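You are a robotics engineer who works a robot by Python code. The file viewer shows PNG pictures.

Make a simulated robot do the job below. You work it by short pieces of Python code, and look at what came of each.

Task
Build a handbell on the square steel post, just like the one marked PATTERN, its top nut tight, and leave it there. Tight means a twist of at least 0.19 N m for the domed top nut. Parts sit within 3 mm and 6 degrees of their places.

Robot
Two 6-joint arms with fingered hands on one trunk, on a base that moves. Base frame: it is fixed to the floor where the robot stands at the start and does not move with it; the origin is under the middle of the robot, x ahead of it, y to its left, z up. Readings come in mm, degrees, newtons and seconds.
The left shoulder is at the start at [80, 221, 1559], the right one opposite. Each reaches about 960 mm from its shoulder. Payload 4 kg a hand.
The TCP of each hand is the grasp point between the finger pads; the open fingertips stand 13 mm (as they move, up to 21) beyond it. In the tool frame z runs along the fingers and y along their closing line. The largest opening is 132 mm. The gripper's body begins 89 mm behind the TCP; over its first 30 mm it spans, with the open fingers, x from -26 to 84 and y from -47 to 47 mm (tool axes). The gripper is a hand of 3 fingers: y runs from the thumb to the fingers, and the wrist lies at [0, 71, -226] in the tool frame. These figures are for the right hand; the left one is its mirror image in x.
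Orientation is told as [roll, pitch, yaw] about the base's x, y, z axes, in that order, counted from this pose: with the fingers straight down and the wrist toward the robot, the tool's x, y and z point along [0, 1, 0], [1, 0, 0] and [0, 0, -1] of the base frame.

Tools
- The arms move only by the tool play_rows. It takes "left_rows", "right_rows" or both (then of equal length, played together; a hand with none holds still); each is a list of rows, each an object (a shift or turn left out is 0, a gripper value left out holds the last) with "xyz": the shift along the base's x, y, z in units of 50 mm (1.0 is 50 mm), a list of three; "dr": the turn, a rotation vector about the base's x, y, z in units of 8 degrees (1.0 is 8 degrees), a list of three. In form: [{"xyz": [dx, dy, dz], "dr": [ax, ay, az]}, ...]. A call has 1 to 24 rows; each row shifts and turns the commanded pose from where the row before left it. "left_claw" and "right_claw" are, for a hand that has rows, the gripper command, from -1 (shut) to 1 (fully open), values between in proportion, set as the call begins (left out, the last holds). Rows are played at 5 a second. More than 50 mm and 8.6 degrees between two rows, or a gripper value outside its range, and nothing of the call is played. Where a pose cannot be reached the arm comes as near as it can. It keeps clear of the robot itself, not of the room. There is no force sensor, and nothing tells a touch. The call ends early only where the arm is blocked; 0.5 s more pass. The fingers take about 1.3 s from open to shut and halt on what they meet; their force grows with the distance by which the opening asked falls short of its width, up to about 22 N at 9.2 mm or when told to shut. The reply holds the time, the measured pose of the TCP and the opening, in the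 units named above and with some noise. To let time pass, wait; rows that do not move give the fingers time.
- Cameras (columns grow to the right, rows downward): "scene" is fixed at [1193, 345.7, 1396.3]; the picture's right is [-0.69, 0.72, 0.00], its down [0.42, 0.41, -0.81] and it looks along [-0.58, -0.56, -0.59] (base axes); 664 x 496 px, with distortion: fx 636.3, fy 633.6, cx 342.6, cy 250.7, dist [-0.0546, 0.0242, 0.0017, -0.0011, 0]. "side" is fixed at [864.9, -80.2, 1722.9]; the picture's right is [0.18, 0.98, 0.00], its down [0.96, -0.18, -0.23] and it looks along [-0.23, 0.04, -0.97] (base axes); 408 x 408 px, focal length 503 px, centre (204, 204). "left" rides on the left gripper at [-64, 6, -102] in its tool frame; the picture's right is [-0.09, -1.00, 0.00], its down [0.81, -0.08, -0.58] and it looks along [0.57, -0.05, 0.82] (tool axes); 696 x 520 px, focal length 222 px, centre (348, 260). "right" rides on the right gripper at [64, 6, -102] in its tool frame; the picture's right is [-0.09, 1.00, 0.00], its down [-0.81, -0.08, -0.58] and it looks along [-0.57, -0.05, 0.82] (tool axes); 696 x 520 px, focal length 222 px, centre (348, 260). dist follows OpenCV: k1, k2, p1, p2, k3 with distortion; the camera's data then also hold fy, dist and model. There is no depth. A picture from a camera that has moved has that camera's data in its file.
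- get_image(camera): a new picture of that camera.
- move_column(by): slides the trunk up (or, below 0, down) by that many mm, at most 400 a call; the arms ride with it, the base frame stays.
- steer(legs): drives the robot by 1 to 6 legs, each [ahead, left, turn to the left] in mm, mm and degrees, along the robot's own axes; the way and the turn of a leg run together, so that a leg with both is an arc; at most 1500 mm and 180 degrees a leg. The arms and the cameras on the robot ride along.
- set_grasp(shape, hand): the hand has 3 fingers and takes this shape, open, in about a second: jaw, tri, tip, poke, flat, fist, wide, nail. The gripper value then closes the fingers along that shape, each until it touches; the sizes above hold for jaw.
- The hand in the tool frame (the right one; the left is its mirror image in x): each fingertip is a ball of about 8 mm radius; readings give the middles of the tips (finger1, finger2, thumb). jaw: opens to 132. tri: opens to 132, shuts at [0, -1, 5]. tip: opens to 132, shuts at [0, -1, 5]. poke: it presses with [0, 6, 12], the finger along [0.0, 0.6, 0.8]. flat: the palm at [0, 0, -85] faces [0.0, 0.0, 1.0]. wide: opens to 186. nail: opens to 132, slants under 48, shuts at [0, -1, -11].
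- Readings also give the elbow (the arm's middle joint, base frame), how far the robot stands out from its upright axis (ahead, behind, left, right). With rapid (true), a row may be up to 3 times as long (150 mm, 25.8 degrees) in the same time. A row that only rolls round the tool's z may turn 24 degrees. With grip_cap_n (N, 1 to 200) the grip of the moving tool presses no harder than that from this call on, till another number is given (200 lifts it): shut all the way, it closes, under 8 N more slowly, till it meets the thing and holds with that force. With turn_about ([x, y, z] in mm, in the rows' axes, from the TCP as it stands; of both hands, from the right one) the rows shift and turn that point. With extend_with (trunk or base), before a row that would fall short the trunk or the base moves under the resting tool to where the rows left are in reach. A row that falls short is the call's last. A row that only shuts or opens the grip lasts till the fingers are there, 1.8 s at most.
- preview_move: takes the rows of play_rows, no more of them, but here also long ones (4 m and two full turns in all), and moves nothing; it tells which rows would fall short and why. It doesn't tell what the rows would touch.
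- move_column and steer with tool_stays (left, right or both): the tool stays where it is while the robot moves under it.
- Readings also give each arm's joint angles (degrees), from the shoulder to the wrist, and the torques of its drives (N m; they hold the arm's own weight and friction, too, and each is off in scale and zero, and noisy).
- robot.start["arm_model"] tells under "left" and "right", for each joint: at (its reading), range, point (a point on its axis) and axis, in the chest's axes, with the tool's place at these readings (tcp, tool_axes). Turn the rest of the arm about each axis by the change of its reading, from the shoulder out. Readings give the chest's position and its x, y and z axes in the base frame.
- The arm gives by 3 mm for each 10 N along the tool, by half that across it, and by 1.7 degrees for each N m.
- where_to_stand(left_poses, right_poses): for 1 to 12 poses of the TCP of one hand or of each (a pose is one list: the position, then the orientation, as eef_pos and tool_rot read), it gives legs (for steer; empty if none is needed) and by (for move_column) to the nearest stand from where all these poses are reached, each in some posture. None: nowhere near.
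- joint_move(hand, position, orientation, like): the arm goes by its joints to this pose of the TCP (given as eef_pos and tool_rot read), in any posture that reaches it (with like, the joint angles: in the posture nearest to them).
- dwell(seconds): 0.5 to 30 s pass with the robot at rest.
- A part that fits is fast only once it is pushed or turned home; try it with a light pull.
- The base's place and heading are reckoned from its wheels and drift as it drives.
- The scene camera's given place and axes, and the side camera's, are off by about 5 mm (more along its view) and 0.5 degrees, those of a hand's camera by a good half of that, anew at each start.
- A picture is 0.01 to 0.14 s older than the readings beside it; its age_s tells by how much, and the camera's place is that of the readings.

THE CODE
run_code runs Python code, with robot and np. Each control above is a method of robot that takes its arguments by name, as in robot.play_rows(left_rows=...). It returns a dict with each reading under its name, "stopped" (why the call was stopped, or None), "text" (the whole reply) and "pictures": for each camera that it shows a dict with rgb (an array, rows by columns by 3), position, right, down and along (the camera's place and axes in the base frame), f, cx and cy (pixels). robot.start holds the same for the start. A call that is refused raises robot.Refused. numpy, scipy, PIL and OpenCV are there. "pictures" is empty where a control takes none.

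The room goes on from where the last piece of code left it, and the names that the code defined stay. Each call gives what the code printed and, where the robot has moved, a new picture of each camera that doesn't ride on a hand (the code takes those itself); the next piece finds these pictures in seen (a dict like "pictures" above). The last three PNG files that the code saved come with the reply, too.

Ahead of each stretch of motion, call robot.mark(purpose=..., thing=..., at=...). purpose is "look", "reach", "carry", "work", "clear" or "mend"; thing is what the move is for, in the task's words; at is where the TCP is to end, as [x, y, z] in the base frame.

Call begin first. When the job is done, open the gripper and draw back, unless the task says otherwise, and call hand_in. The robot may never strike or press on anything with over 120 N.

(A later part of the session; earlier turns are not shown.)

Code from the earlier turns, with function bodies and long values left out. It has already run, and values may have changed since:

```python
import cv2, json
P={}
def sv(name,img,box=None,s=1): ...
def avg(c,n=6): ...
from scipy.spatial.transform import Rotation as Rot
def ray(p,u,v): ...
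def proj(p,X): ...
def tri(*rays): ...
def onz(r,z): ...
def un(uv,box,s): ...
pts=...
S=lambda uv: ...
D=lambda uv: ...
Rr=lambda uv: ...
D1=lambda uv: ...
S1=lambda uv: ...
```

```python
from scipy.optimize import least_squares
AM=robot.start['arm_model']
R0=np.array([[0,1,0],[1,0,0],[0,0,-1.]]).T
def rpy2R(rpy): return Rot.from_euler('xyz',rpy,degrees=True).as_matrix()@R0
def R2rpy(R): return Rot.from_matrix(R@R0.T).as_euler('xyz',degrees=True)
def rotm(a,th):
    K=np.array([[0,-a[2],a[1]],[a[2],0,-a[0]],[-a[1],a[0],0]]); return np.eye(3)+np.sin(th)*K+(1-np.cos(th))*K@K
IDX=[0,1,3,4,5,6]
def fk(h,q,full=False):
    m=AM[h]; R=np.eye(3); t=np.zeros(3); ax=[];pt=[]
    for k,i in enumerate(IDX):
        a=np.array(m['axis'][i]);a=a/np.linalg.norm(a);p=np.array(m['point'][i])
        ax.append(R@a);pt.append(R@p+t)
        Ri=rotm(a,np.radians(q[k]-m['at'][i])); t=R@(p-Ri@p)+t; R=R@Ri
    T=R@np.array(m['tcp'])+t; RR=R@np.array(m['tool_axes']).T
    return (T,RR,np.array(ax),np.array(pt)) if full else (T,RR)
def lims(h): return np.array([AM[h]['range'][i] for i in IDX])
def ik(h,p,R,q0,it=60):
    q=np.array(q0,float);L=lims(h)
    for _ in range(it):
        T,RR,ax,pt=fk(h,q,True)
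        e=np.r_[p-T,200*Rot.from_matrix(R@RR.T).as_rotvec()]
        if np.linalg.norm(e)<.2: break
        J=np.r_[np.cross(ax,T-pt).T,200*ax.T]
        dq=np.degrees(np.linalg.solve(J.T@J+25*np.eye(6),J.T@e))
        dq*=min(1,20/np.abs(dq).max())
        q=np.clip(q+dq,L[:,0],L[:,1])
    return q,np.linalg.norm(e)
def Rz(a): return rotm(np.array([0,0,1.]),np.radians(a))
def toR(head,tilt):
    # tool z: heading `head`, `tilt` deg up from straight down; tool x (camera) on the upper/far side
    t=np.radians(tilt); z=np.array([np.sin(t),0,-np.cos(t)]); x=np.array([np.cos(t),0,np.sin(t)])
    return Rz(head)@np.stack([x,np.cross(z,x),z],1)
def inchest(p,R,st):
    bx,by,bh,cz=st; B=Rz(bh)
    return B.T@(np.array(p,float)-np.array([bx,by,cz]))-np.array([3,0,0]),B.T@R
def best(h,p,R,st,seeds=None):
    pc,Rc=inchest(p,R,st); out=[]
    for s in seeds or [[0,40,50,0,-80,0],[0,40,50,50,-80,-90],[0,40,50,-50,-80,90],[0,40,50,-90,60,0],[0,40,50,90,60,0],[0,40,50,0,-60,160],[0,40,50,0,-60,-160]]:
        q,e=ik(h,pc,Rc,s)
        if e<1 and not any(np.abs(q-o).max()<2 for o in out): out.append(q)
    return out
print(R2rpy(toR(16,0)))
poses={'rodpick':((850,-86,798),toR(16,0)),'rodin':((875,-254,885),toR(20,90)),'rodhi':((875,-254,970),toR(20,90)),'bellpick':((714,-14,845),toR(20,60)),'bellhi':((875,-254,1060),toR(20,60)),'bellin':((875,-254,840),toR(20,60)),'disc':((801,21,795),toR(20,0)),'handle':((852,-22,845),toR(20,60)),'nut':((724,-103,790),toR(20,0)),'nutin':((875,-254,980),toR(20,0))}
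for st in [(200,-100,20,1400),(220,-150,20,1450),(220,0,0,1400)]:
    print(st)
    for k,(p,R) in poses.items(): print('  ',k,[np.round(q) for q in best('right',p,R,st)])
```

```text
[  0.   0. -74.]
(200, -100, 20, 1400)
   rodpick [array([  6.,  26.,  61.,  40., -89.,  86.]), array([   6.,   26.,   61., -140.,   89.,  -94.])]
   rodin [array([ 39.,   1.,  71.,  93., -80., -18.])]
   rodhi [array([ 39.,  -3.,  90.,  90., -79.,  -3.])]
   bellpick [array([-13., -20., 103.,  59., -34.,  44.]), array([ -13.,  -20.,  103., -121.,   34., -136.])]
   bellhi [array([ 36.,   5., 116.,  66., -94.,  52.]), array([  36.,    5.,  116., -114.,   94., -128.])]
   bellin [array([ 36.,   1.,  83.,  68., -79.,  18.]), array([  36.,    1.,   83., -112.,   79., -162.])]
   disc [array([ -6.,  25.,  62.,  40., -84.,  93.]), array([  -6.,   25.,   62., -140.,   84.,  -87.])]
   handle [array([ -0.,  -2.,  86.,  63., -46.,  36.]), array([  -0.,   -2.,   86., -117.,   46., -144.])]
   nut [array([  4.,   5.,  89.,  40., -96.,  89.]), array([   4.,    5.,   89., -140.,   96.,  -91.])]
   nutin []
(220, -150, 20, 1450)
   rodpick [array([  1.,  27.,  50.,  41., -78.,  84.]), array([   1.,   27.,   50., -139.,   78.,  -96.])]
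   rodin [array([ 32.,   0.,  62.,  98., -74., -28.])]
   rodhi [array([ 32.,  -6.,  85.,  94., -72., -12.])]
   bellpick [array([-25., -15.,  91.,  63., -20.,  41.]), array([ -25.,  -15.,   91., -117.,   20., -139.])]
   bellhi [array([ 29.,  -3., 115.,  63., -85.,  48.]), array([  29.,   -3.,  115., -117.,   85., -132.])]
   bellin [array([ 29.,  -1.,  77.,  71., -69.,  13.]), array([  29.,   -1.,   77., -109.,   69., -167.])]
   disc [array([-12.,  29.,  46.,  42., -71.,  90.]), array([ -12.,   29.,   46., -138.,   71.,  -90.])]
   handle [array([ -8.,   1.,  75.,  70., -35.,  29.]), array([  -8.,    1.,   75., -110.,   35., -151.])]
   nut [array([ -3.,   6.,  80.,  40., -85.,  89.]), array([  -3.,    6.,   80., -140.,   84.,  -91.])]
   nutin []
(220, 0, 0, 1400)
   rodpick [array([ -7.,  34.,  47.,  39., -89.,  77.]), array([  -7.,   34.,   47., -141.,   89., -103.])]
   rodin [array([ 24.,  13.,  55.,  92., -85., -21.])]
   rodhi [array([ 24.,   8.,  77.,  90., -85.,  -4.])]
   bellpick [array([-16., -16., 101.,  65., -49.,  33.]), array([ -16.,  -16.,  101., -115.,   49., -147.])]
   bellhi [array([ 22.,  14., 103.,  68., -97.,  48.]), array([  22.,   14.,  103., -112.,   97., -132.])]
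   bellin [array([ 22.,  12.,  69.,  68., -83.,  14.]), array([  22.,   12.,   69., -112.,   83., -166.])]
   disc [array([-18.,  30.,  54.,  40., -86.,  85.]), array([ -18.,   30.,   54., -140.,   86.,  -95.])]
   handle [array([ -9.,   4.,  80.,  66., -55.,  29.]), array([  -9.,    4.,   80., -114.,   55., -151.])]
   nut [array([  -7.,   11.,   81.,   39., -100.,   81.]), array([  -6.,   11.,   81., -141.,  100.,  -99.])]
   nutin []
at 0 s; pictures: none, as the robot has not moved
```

```python
def yawscan(h,p,st,step=15):
    s=''
    for y in range(-180,181,step):
        b=best(h,p,rpy2R([0,0,y]),st,seeds=[[0,40,50,0,-80,np.clip(-y,-160,160)],[0,40,50,30,-80,np.clip(-y,-160,160)]])
        b=[q for q in b if q[4]<0]
        s+=' %4d'%(b[0][4] if b else 0)
    return s
print('                     ',''.join(' %4d'%y for y in range(-180,181,15)))
for st in [(220,-100,20,1400),(220,-100,20,1500),(220,-100,20,1585),(250,-120,20,1585),(280,-120,20,1585),(180,-120,20,1585),(280,-120,20,1500)]:
    print(st,yawscan('right',(875,-254,980),st))
sv('sidefull.png',P['side']['rgb'],None,3)
sv('scenefull.png',P['scene']['rgb'],None,2)
```

```text
-180 -165 -150 -135 -120 -105  -90  -75  -60  -45  -30  -15    0   15   30   45   60   75   90  105  120  135  150  165  180
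(220, -100, 20, 1400)     0  -84  -87  -92  -99 -106 -114    0    0    0    0    0    0    0    0    0    0    0    0 -109 -102  -95  -89  -85    0
(220, -100, 20, 1500)     0  -68  -72  -79  -86  -95 -103 -111    0    0    0    0    0    0    0    0    0 -114 -106  -98  -89  -81  -75  -70    0
(220, -100, 20, 1585)     0  -55  -59  -66  -75  -84  -92 -100 -107 -112    0    0    0    0    0 -114 -109 -103  -95  -87  -78  -70  -62  -56    0
(250, -120, 20, 1585)     0  -55  -59  -66  -75  -84  -93 -101 -108 -115    0    0    0    0    0    0 -113 -107  -99  -90  -82  -73  -64  -58  -55
(280, -120, 20, 1585)     0  -56  -60  -67  -76  -85  -94 -103 -110    0    0    0    0    0    0    0    0 -109 -101  -92  -83  -74  -66  -59  -55
(180, -120, 20, 1585)     0  -52  -56  -63  -71  -79  -87  -95 -100 -104 -105    0    0    0 -101 -105 -103  -98  -92  -85  -76  -68  -60  -54    0
(280, -120, 20, 1500)     0  -70  -73  -80  -87  -96 -105 -113    0    0    0    0    0    0    0    0    0    0 -112 -103  -94  -86  -78  -72    0
at 0 s; pictures: sidefull.png, scenefull.png
```

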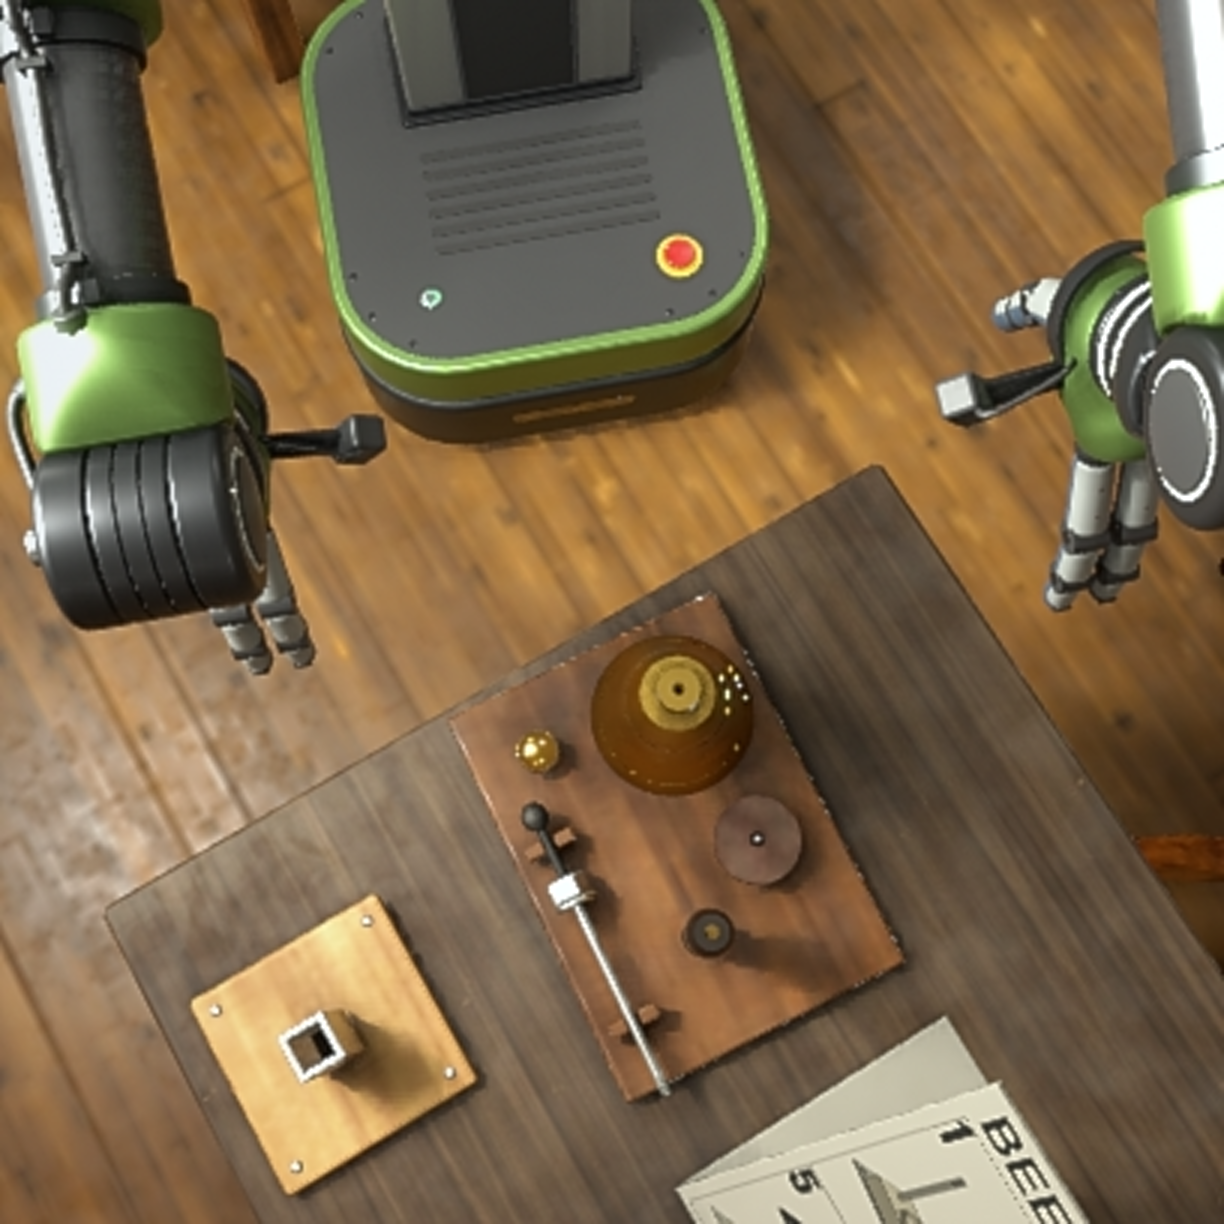

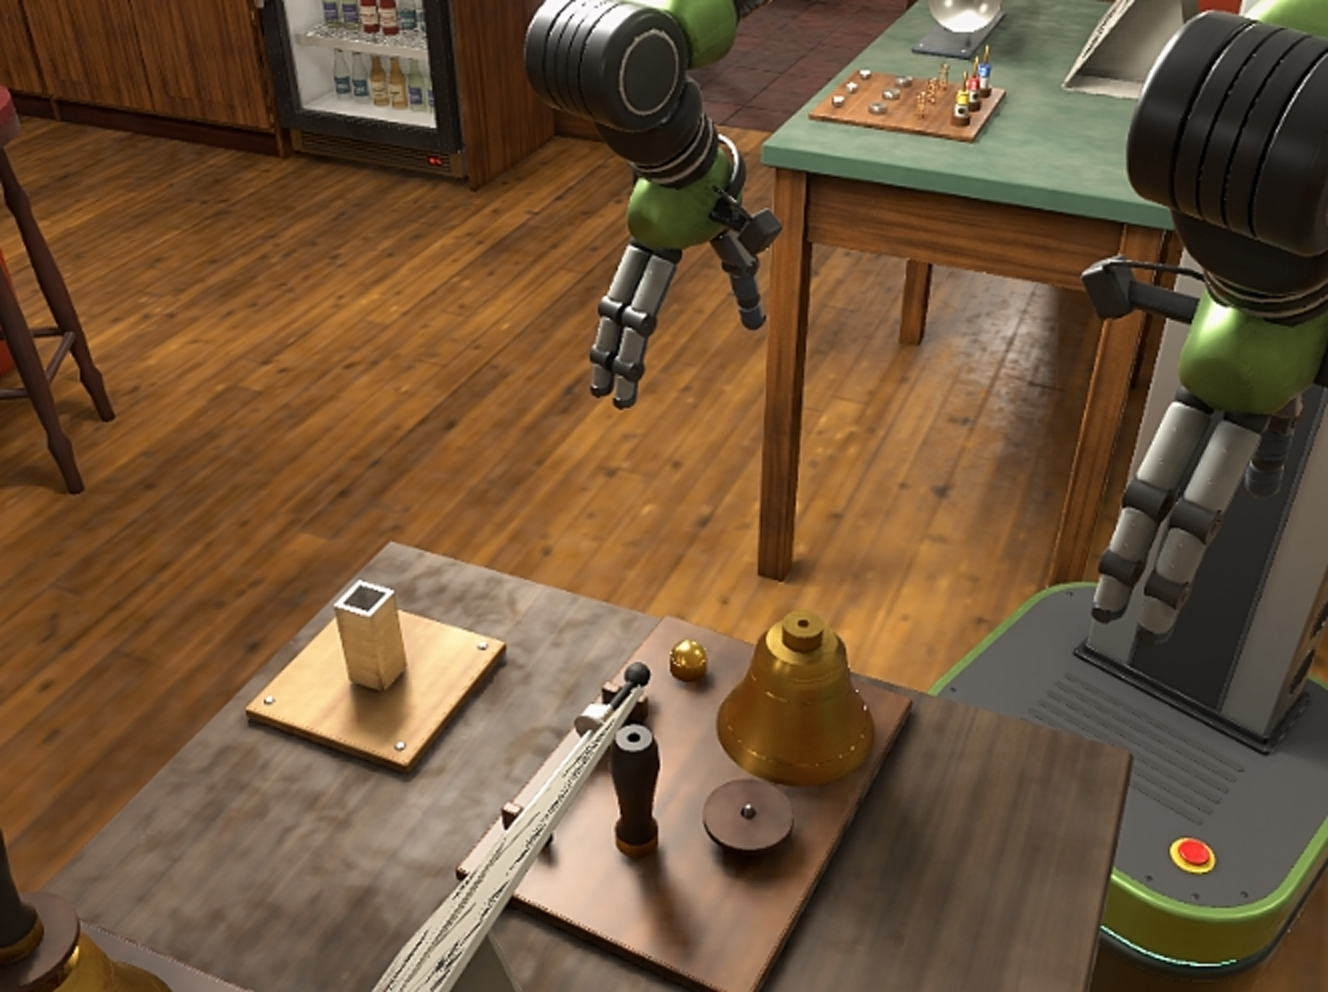

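```python
def yawscan2(h,p,st):
    q=None;out=[]
    for y in range(165,-166,-15):
        pc,Rc=inchest(p,rpy2R([0,0,y]),st)
        q,e=ik(h,pc,Rc,q if q is not None else [0,40,50,0,-60,-160])
        out.append((y,int(q[2]),int(q[4]),int(q[5]),round(e)))
    return out
for st in [(190,-120,20,1585),(200,-120,20,1585),(210,-120,20,1585)]:
    o=yawscan2('right',(875,-254,980),st); print(st,[x for x in o if abs(x[0])<=60 or abs(x[0])==165])
for st in [(200,-120,20,1450),(200,-120,20,1420)]:
    print(st)
    for k,(p,R) in poses.items(): print('  ',k,[np.round(q) for q in best('right',p,R,st)][:1])
P0={'right':avg('right'),'left':avg('left'),'scene':avg('scene',10),'side':avg('side',10)}
print(onz(ray(P['scene'],387,290),0),onz(ray(P['right'],395,146),0))
```

```text
(190, -120, 20, 1585) [(165, 77, -55, -151, 0), (60, 42, -105, -50, 0), (45, 35, -108, -36, 0), (30, 28, -110, -22, 0), (15, 23, -109, -8, 0), (0, 22, -109, 4, 0), (-15, 26, -110, 17, 0), (-30, 33, -109, 31, 0), (-45, 40, -106, 46, 0), (-60, 47, -102, 59, 0), (-165, 78, -53, 165, 0)]
(200, -120, 20, 1585) [(165, 79, -56, -151, 0), (60, 47, -107, -51, 0), (45, 41, -111, -37, 0), (30, 36, -113, -23, 0), (15, 32, -114, -9, 0), (0, 32, -114, 4, 0), (-15, 34, -113, 18, 0), (-30, 39, -112, 33, 0), (-45, 45, -108, 47, 0), (-60, 51, -103, 60, 0), (-165, 80, -53, 165, 0)]
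(210, -120, 20, 1585) [(165, 81, -56, -151, 0), (60, 51, -108, -52, 0), (45, 46, -113, -38, 0), (30, 41, -115, -24, 5), (15, 39, -115, -9, 12), (0, 38, -115, 5, 13), (-15, 40, -115, 19, 8), (-30, 44, -114, 33, 0), (-45, 49, -110, 48, 0), (-60, 55, -105, 61, 0), (-165, 82, -54, 165, 0)]
(200, -120, 20, 1450)
   rodpick [array([  4.,  30.,  46.,  41., -79.,  81.])]
   rodin [array([ 36.,   5.,  57.,  97., -78., -29.])]
   rodhi [array([ 36.,  -2.,  81.,  93., -76., -12.])]
   bellpick [array([-17., -16.,  91.,  68., -27.,  33.])]
   bellhi [array([ 33.,   1., 111.,  64., -88.,  46.])]
   bellin [array([ 33.,   3.,  72.,  70., -73.,  11.])]
   disc [array([ -8.,  30.,  45.,  42., -73.,  86.])]
   handle [array([ -3.,   2.,  74.,  71., -40.,  25.])]
   nut [array([  2.,   7.,  78.,  40., -87.,  85.])]
   nutin []
(200, -120, 20, 1420)
   rodpick [array([  4.,  27.,  55.,  40., -84.,  85.])]
   rodin [array([ 36.,   2.,  67.,  95., -77., -22.])]
   rodhi [array([ 36.,  -3.,  87.,  91., -76.,  -6.])]
   bellpick [array([-17., -17.,  98.,  60., -29.,  43.])]
   bellhi [array([ 33.,   3., 115.,  64., -90.,  51.])]
   bellin [array([ 33.,   1.,  79.,  69., -75.,  16.])]
   disc [array([ -8.,  28.,  54.,  41., -79.,  91.])]
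   handle [array([ -3.,   0.,  81.,  66., -42.,  33.])]
   nut [array([  2.,   6.,  84.,  40., -91.,  89.])]
   nutin []
[-132.4  -716.76    0.  ] [ 787.19 -319.15    0.  ]
at 0 s; pictures: none, as the robot has not moved
```

```python
robot.mark(purpose='reach',thing='clapper rod',at=[835,-120,943])
r=robot.steer(legs=[[168,-152,19.7]])
print(r['text'])
def shot(c='right',n=4):
    ims=[];ps=[]
    for i in range(n):
        rr=robot.get_image(camera=c); p=rr['pictures'][c]; ims.append(p['rgb'].astype(np.float32)); ps.append(p)
    p=dict(p); p['rgb']=np.clip(np.mean(ims,0)+.5,0,255).astype(np.uint8)
    for k in ['position','right','down','along']: p[k]=np.mean([x[k] for x in ps],0)
    p['rd']={k:v for k,v in rr.items() if k not in('pictures','text')}
    return p
H={}
H['a']=shot(); print({k:v for k,v in H['a'].items() if k!='rgb'})
sv('r.png',H['a']['rgb'],None,2)
HL=shot('left'); sv('l.png',HL['rgb'],None,2)
```

```text
time: 2.0
left_eef_pos: [738.9, 283.5, 1015.5]
left_tool_rot: [-0.1, 0.0, 20.0]
left_finger_gap: 131.9
left_shape: jaw
left_fingertips: [[-11.7, 74.2, 3.8], [11.9, 73.9, 4.2], [-0.1, -74.6, 3.6]]
left_joint angles: [-2.9, 52.8, 0.0, 23.1, 2.1, -115.8, 3.2]
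left_joint torques: [-1.29, 22.39, -1.33, 7.1, 0.2, -0.71, -0.15]
left_elbow: [497.9, 211.7, 1363.4]
right_eef_pos: [826.3, -120.9, 943.3]
right_tool_rot: [0.0, 0.0, 20.1]
right_finger_gap: 131.8
right_shape: jaw
right_fingertips: [[11.9, 74.2, 5.5], [-11.8, 73.2, 5.9], [0.3, -75.0, 4.5]]
right_joint angles: [0.0, 38.6, 0.0, 37.5, 0.0, -116.1, 0.0]
right_joint torques: [3.46, 19.3, -0.97, 9.88, -0.09, -0.47, -0.03]
right_elbow: [588.5, -208.6, 1290.8]
trunk travel left (down, up): [-811.0, 29.0]
robot x, y, heading: [189.9, -117.1, 19.9]
stands out: [781.0, 290.0, 299.0, 290.0]
chest position: [190.3, -115.7, 1558.2]
chest axes: [[0.9397, 0.3421, -0.0011], [-0.3421, 0.9397, -0.0016], [0.0005, 0.0018, 1.0]]
{'position': array([ 809.3,  -57.9, 1043.7]), 'right': array([0.97, 0.25, 0.  ]), 'down': array([ 0.21, -0.79,  0.58]), 'along': array([ 0.15, -0.56, -0.82]), 'f': 222.1, 'cx': 348.0, 'cy': 260.0, 'age_s': 0.019, 'rd': {'stopped': None, 'taken': ''}}
at 2 s; pictures: scene, side, r.png, l.png
```

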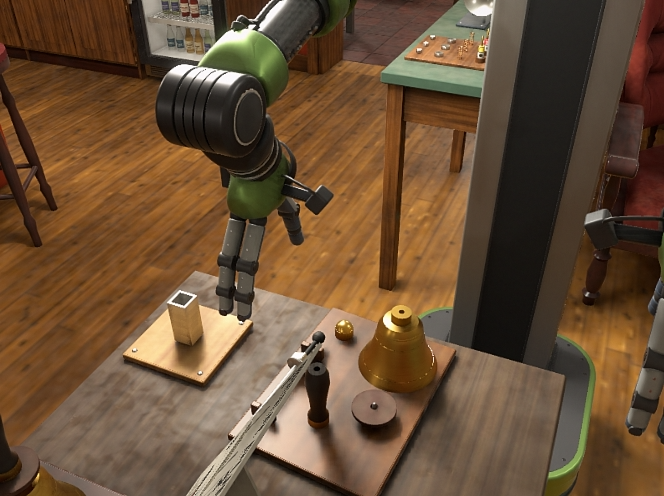

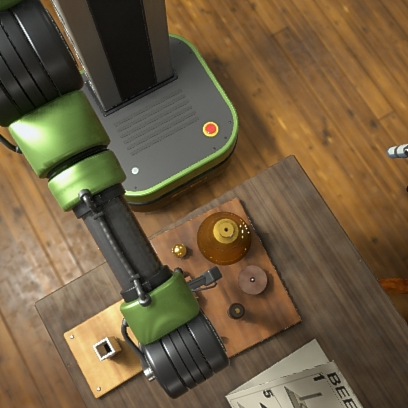

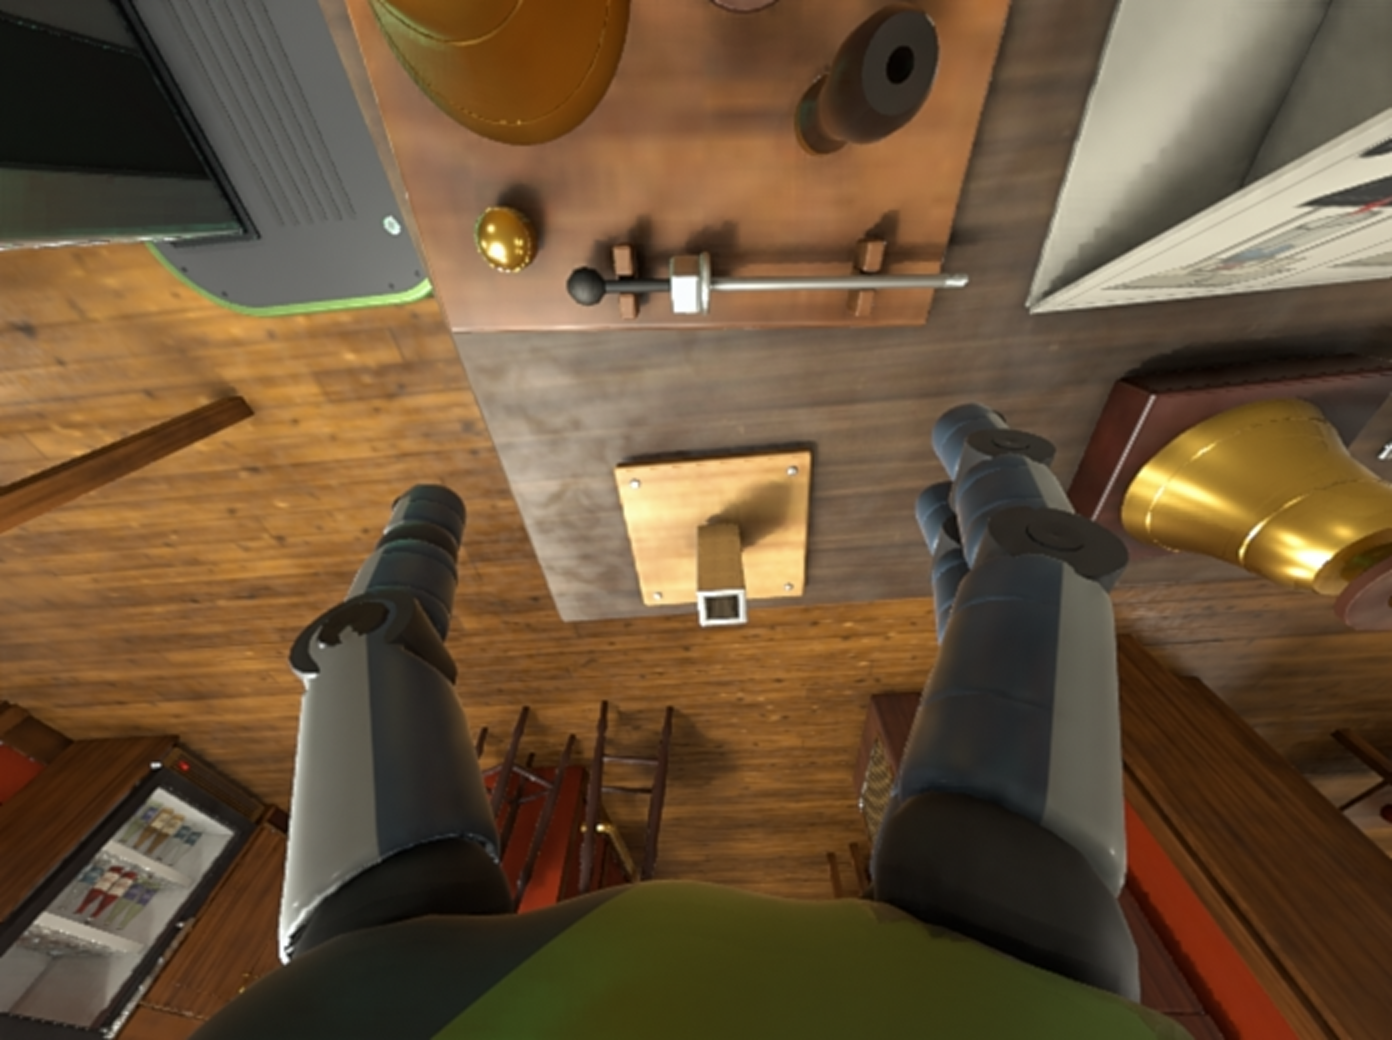

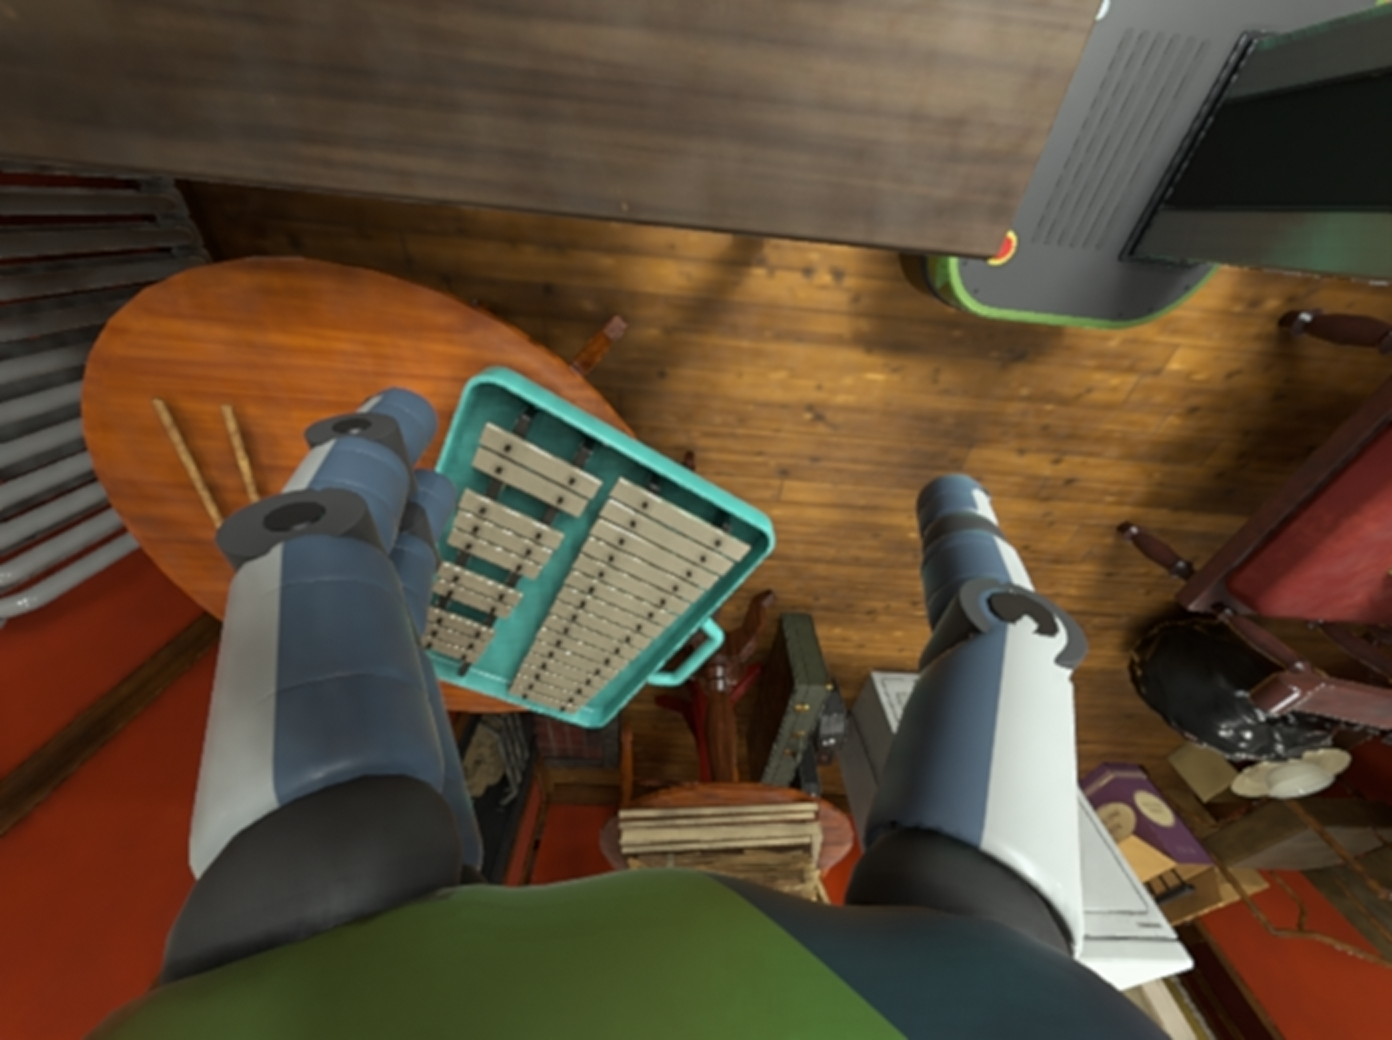

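```python
print('glock',tri(ray(P0['left'],470/2,497/2),ray(HL,495/2,368/2)),tri(ray(P0['left'],752/2,548/2),ray(HL,772/2,522/2)))
def camtool(p,rr,h='right'):
    R=rpy2R(rr[h+'_tool_rot']); t=np.array(rr[h+'_eef_pos'])
    return R.T@(p['position']-t), R.T@np.stack([p['right'],p['down'],p['along']],1)
print(camtool(H['a'],r)); print(camtool(P0['right'],robot.start))
print(r['right_eef_pos'],type(r['right_eef_pos']))
sv('r1.png',H['a']['rgb'],(225,90,385,180),9)
sv('r2.png',H['a']['rgb'],(390,0,510,170),8)
sv('r3.png',H['a']['rgb'],(295,210,425,325),9)
```

```text
glock (array([884.14, 410.19, 698.1 ]), [3.53, 3.53]) (array([560.97, 452.28, 697.79]), [2.05, 2.05])
(array([  65.01,    5.69, -100.4 ]), array([[-0.09, -0.81, -0.57],
       [ 1.  , -0.08, -0.05],
       [-0.  , -0.58,  0.82]]))
(array([  63.78,    4.22, -101.3 ]), array([[-0.09, -0.81, -0.57],
       [ 1.  , -0.08, -0.05],
       [-0.  , -0.58,  0.82]]))
[826.3, -120.9, 943.3] <class 'list'>
at 2 s; pictures: r1.png, r2.png, r3.png
```

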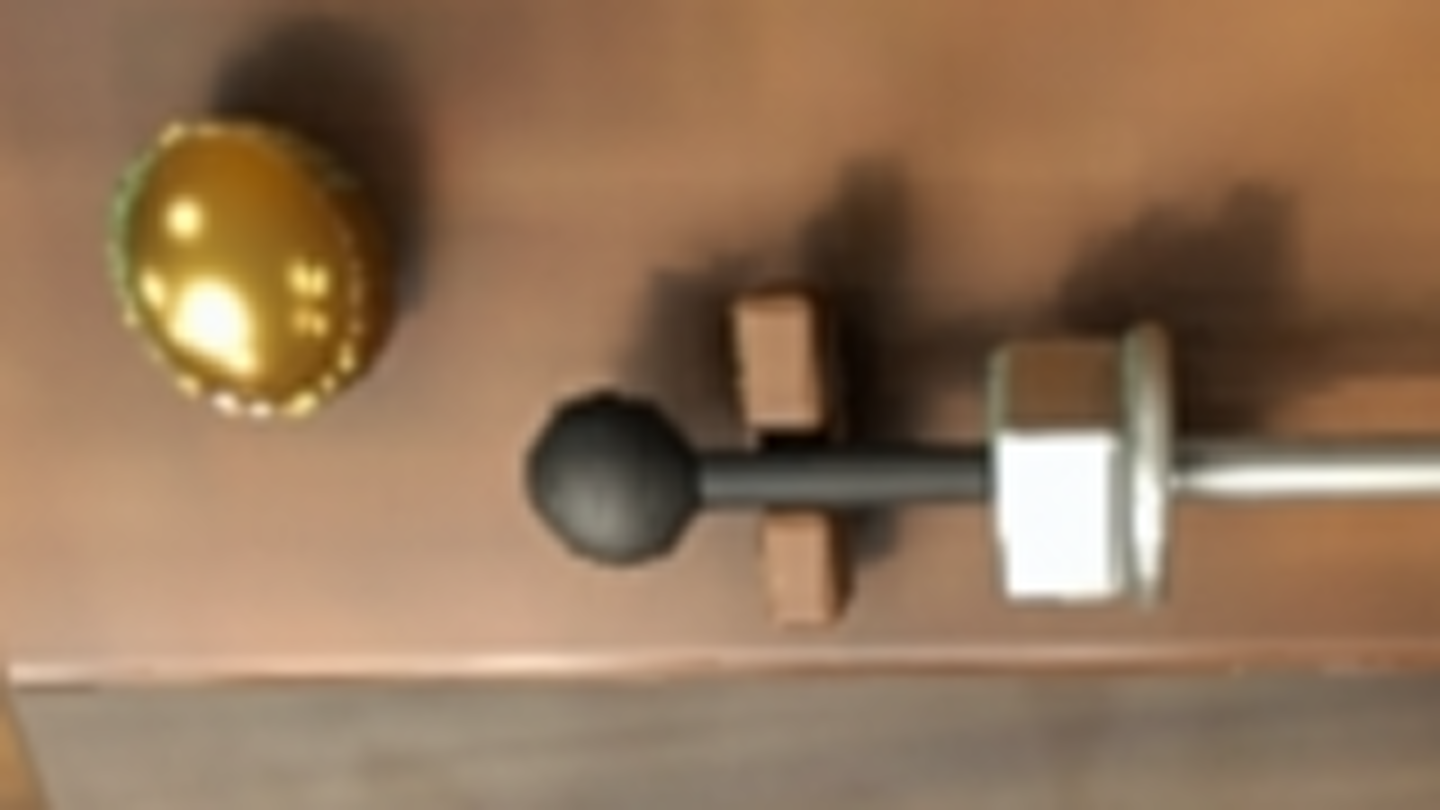

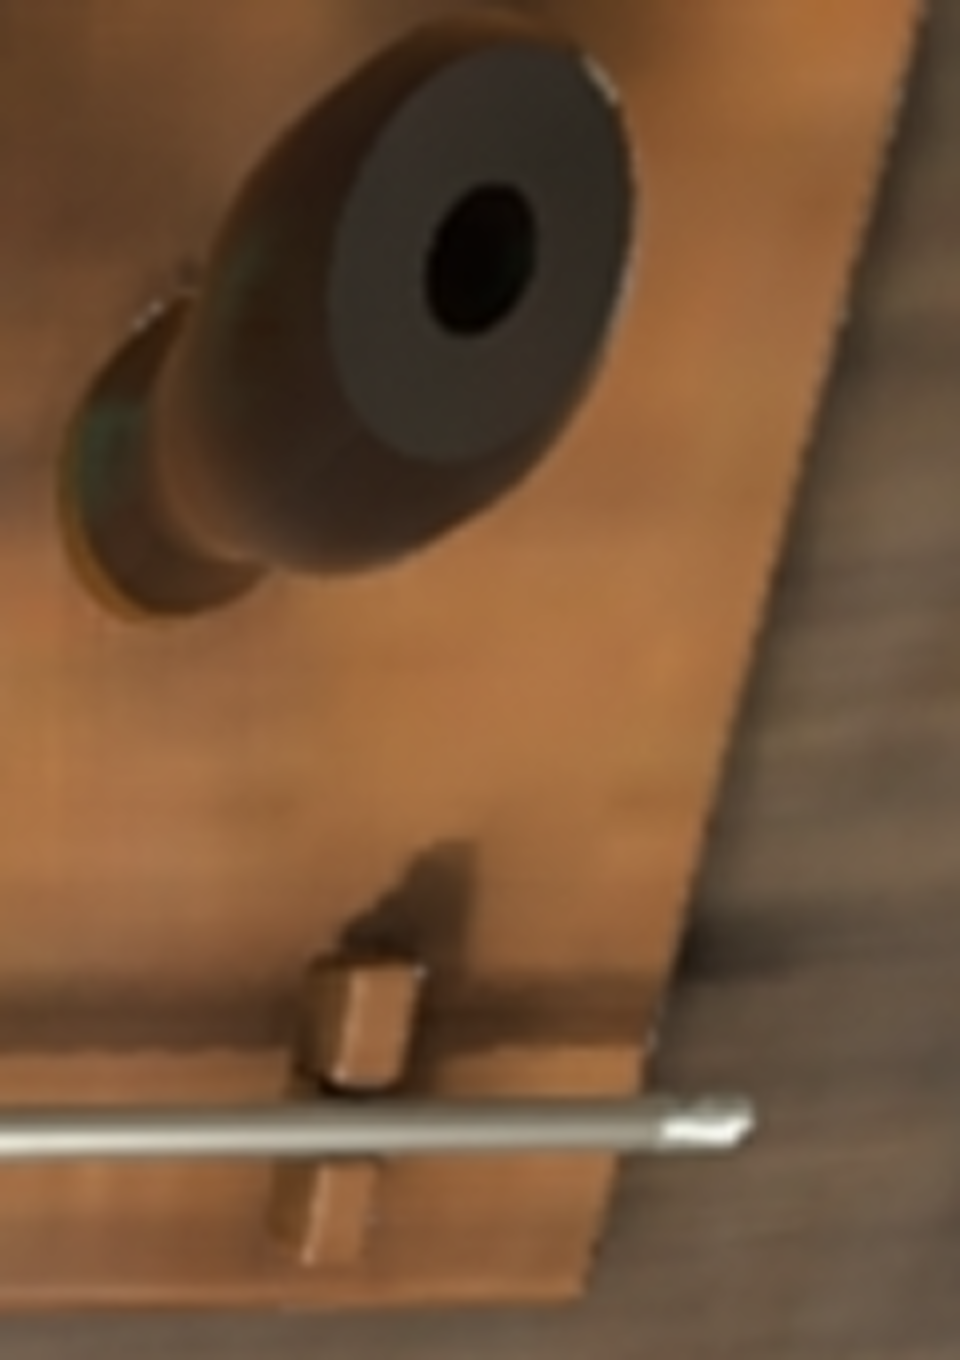

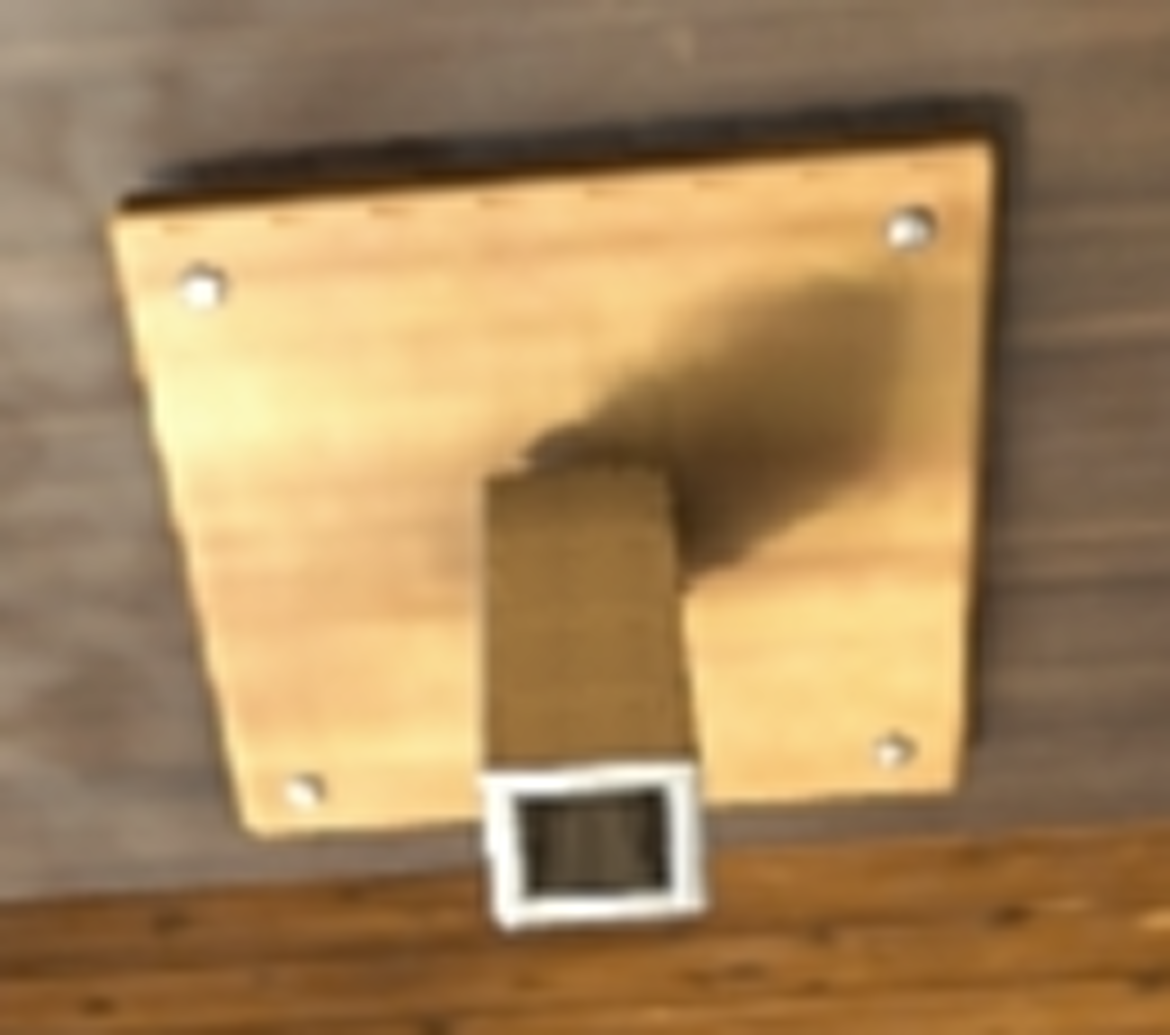

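```python
CAM={'scene':P0['scene'],'side':P0['side'],'a':H['a']}
OBS=[]
def ob(cam,name,uv,box=(0,0),s=1,sig=0.4): OBS.append((cam,name,un(uv,box,s),sig))
for k,(a,b) in pts.items():
    if k in('screw','nut'): continue
    sg=.7 if k[0]=='c' else .3
    ob('scene',k,a,(200,290),5,sg); ob('side',k,b,(130,180),5,sg)
for k,a,b,c in [('s1',(1009,383),(650,197),(203,287)),('s2',(680,783),(898,653),(910,228)),('s3',(156,601),(437,936),(893,750)),('s4',None,(197,466),(305,790)),('pA',(517,119),(384,551),(496,928)),('pB',(660,163),(516,467),(481,771)),('pC',(560,268),(587,599),(698,761)),('pD',(415,220),(456,684),(706,912))]:
    if a: ob('scene',k,a,(115,275),8)
    ob('side',k,b,(50,285),9); ob('a',k,c,(295,210),9)
ob('a','ball',(614,480),(225,90),9,.3); ob('a','handlehole',(481,259),(390,0),8,.3); ob('a','c1',(8,672),(225,90),9,.7); ob('a','c3',(582,1290),(390,0),8,.7)
ob('a','rodtip',(752,1122),(390,0),8,.6); ob('side','rodtip',(556,1172),(160,235),9,.6)
def corr(p,dt,dr):
    # correction in the camera's own axes
    M=np.stack([p['right'],p['down'],p['along']],1); U,_,Vt=np.linalg.svd(M); M=U@Vt
    q=dict(p); q['position']=np.array(p['position'])+M@dt; M=M@Rot.from_rotvec(np.radians(dr)).as_matrix()
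    q['right'],q['down'],q['along']=M[:,0],M[:,1],M[:,2]; return q
LEVEL=[['s1','s2','s3','s4'],['pA','pB','pC','pD'],['c1','c2','c3']]
def bundle(verbose=True):
    global CC,PT,HE
    cams=[c for c in CAM if any(o[0]==c for o in OBS)]; names=sorted({o[1] for o in OBS if sum(1 for x in OBS if x[1]==o[1])>1})
    obs=[o for o in OBS if o[1] in names]
    X0=[tri(*[ray(CAM[o[0]],*o[2]) for o in obs if o[1]==n])[0] for n in names]
    nc=len(cams)
    def unpack(x):
        he=x[:6]; cs={}
        for i,c in enumerate(cams):
            d=x[6+6*i:12+6*i]
            if c not in('scene','side'): d=d+he
            cs[c]=corr(CAM[c],d[:3],d[3:])
        return he,cs,dict(zip(names,x[6+6*nc:].reshape(-1,3)))
    def f(x):
        he,cs,pt=unpack(x); res=[he/np.array([2,2,3,.3,.3,.3])]
        for i,c in enumerate(cams):
            res.append(x[6+6*i:12+6*i]/(np.array([6,6,9,.6,.6,.6]) if c in('scene','side') else np.array([.5,.5,.5,.12,.12,.12])))
        for L in LEVEL:
            z=np.array([pt[n][2] for n in L if n in pt]); res.append((z-z.mean())/.3)
        for c,n,uv,sg in obs: res.append((proj(cs[c],pt[n])[0]-uv)/sg)
        return np.concatenate(res)
    s=least_squares(f,np.r_[np.zeros(6+6*nc),np.ravel(X0)],loss='soft_l1',f_scale=2)
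    HE,CC,PT=unpack(s.x)
    if verbose:
        print('he',HE)
        for i,c in enumerate(cams): print(c,s.x[6+6*i:12+6*i])
        for n in names: print(n,PT[n],[(c,np.round(proj(CC[c],PT[n])[0]-uv,1).tolist()) for c,m,uv,sg in obs if m==n and np.abs(proj(CC[c],PT[n])[0]-uv).max()>.6])
def cal(p): return corr(p,HE[:3],HE[3:])
bundle()
```

```text
he [ 0.16  0.1   0.31 -0.06  0.03 -0.14]
scene [-1.15  0.68  5.41  0.03  0.47  0.1 ]
side [ 2.62 -2.51 -4.3  -0.12  0.39 -0.07]
a [ 0.01  0.01  0.01 -0.01  0.   -0.02]
ball [ 766.41 -101.36  806.64] []
bellhole [716.98  -6.1  878.49] []
c1 [ 695.35 -143.69  788.36] []
c2 [644.83  35.05 788.41] []
c3 [940.49 -75.37 788.4 ] []
handlehole [853.84 -14.21 876.66] []
pA [ 866.01 -261.81  856.16] []
pB [ 856.29 -234.91  856.04] []
pC [ 882.65 -225.5   856.04] []
pD [ 892.58 -251.74  856.18] []
peg [803.62  28.67 809.45] []
rodtip [939.79 -52.83 807.72] [('side', [0.7, -0.1])]
s1 [ 808.16 -213.41  788.92] []
s2 [ 905.04 -177.6   788.92] []
s3 [ 941.01 -274.66  788.88] []
s4 [ 843.94 -310.09  788.91] []
at 2 s; pictures: none, as the robot has not moved
```

```python
LAST=r
def cur():
    return np.array(LAST['right_eef_pos'],float),rpy2R(LAST['right_tool_rot'])
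def claw(g): return float(np.clip(g/66.-1,-1,1))
def mkrows(path,p0=None,R0_=None):
    if p0 is None: p0,R0_=cur()
    rows=[];p,R=p0,R0_
    for pp,RR in path:
        rows.append({'xyz':[float(v) for v in (np.array(pp)-p)/50],'dr':[float(v) for v in np.degrees(Rot.from_matrix(RR@R.T).as_rotvec())/8]})
        p,R=np.array(pp,float),RR
    return rows
def ease(n):
    w=np.ones(n)
    if n>=4: w[0]=w[-1]=.55
    return np.cumsum(w)/w.sum()
def line(p1,R1,p0=None,Ra=None,v=40,w=7.8,n=None):
    if p0 is None: p0,Ra=cur()
    p1=np.array(p1,float); rv=Rot.from_matrix(R1@Ra.T).as_rotvec()
    if n is None:
        m=max(np.linalg.norm(p1-p0)/v,np.degrees(np.linalg.norm(rv))/w,1); n=int(np.ceil(m))
        if n>=4: n=int(np.ceil(m+.9))
    return [(p0+(p1-p0)*s,Rot.from_rotvec(rv*s).as_matrix()@Ra) for s in ease(n)]
def show(rr):
    print('t',rr['time'],'stopped',rr['stopped'],'pos',rr['right_eef_pos'],'rot',rr['right_tool_rot'],'gap',rr['right_finger_gap'],'tips',rr['right_fingertips'])
    print('   q',rr['right_joint angles'],'tq',rr['right_joint torques'],'chest',rr['chest position'])
def play(rows,gap=None,**kw):
    global LAST
    if gap is not None: kw['right_claw']=claw(gap)
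    LAST=robot.play_rows(right_rows=rows,**kw); show(LAST); return LAST
def column(by,**kw):
    global LAST
    LAST=robot.move_column(by=by,**kw); show(LAST); return LAST
u=PT['rodtip']-PT['ball']; u/=np.linalg.norm(u); hd=np.degrees(np.arctan2(u[1],u[0])); print(u,hd)
fl=onz(ray(CC['a'],*un((1172,478),(225,90),9)),807); print('flange',fl,(fl-PT['ball'])@u)
G=PT['ball']+u*((fl-PT['ball'])@u+27); print(G)
rows=mkrows(line([G[0],G[1],960],toR(hd,0)))
print(len(rows),robot.preview_move(right_rows=rows)['text'])
```

```text
[0.96 0.27 0.01] 15.640371759832943
flange [823.43 -86.03 807.  ] 59.0418415342702
[849.27 -78.17 807.16]
14 every row is in reach
right fingertips at the last pose, as now bent (base frame): [[881.0, -147.0, 955.0], [858.0, -153.0, 955.0], [830.0, -7.0, 957.0]]
at 2 s; pictures: scene, side
```

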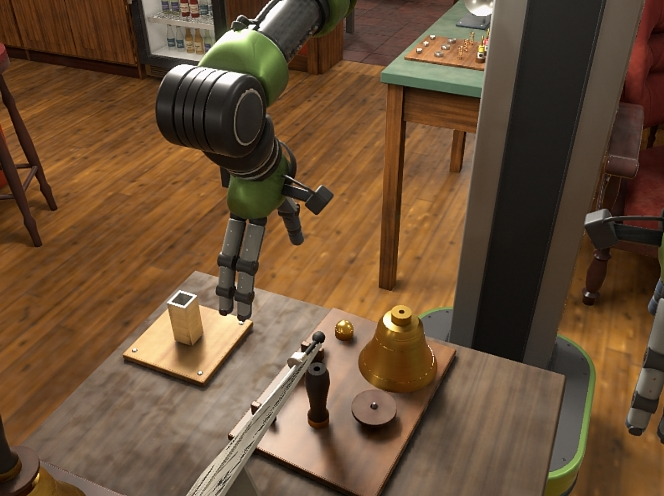

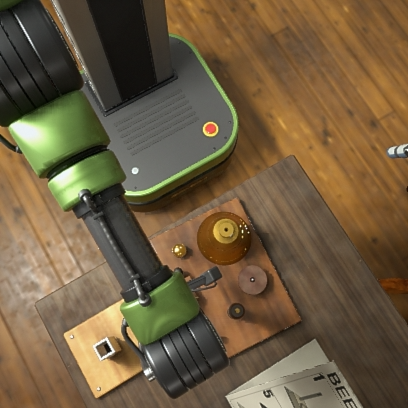

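```python
robot.mark(purpose='reach',thing='clapper rod',at=[float(G[0]),float(G[1]),812])
play(mkrows(line([G[0],G[1],950],toR(hd,0))),gap=26)
H['b']=shot()
column(-105)
H['c']=shot()
sv('b.png',H['b']['rgb'],None,2); sv('c.png',H['c']['rgb'],None,2)
```

```text
t 5.8 stopped None pos [849.0, -78.2, 950.4] rot [0.0, 0.3, -74.2] gap 24.8 tips [[11.9, 21.3, 4.9], [-11.9, 20.9, 5.2], [-0.3, -22.1, 3.9]]
   q [4.1, 27.8, 0.0, 57.4, 40.5, -86.1, 86.8] tq [3.43, 17.66, -0.9, 10.46, 0.53, -0.2, 0.05] chest [195.3, -117.0, 1557.1]
t 7.7 stopped None pos [850.0, -78.8, 845.8] rot [0.1, 0.3, -74.2] gap 24.8 tips [[11.9, 21.3, 4.9], [-11.9, 20.9, 5.2], [-0.3, -22.1, 3.9]]
   q [4.1, 27.8, 0.0, 57.2, 40.5, -85.9, 86.7] tq [2.63, 19.11, -0.92, 10.05, 0.49, -0.09, -0.04] chest [195.8, -117.5, 1455.6]
at 8 s; pictures: scene, side, b.png, c.png
```

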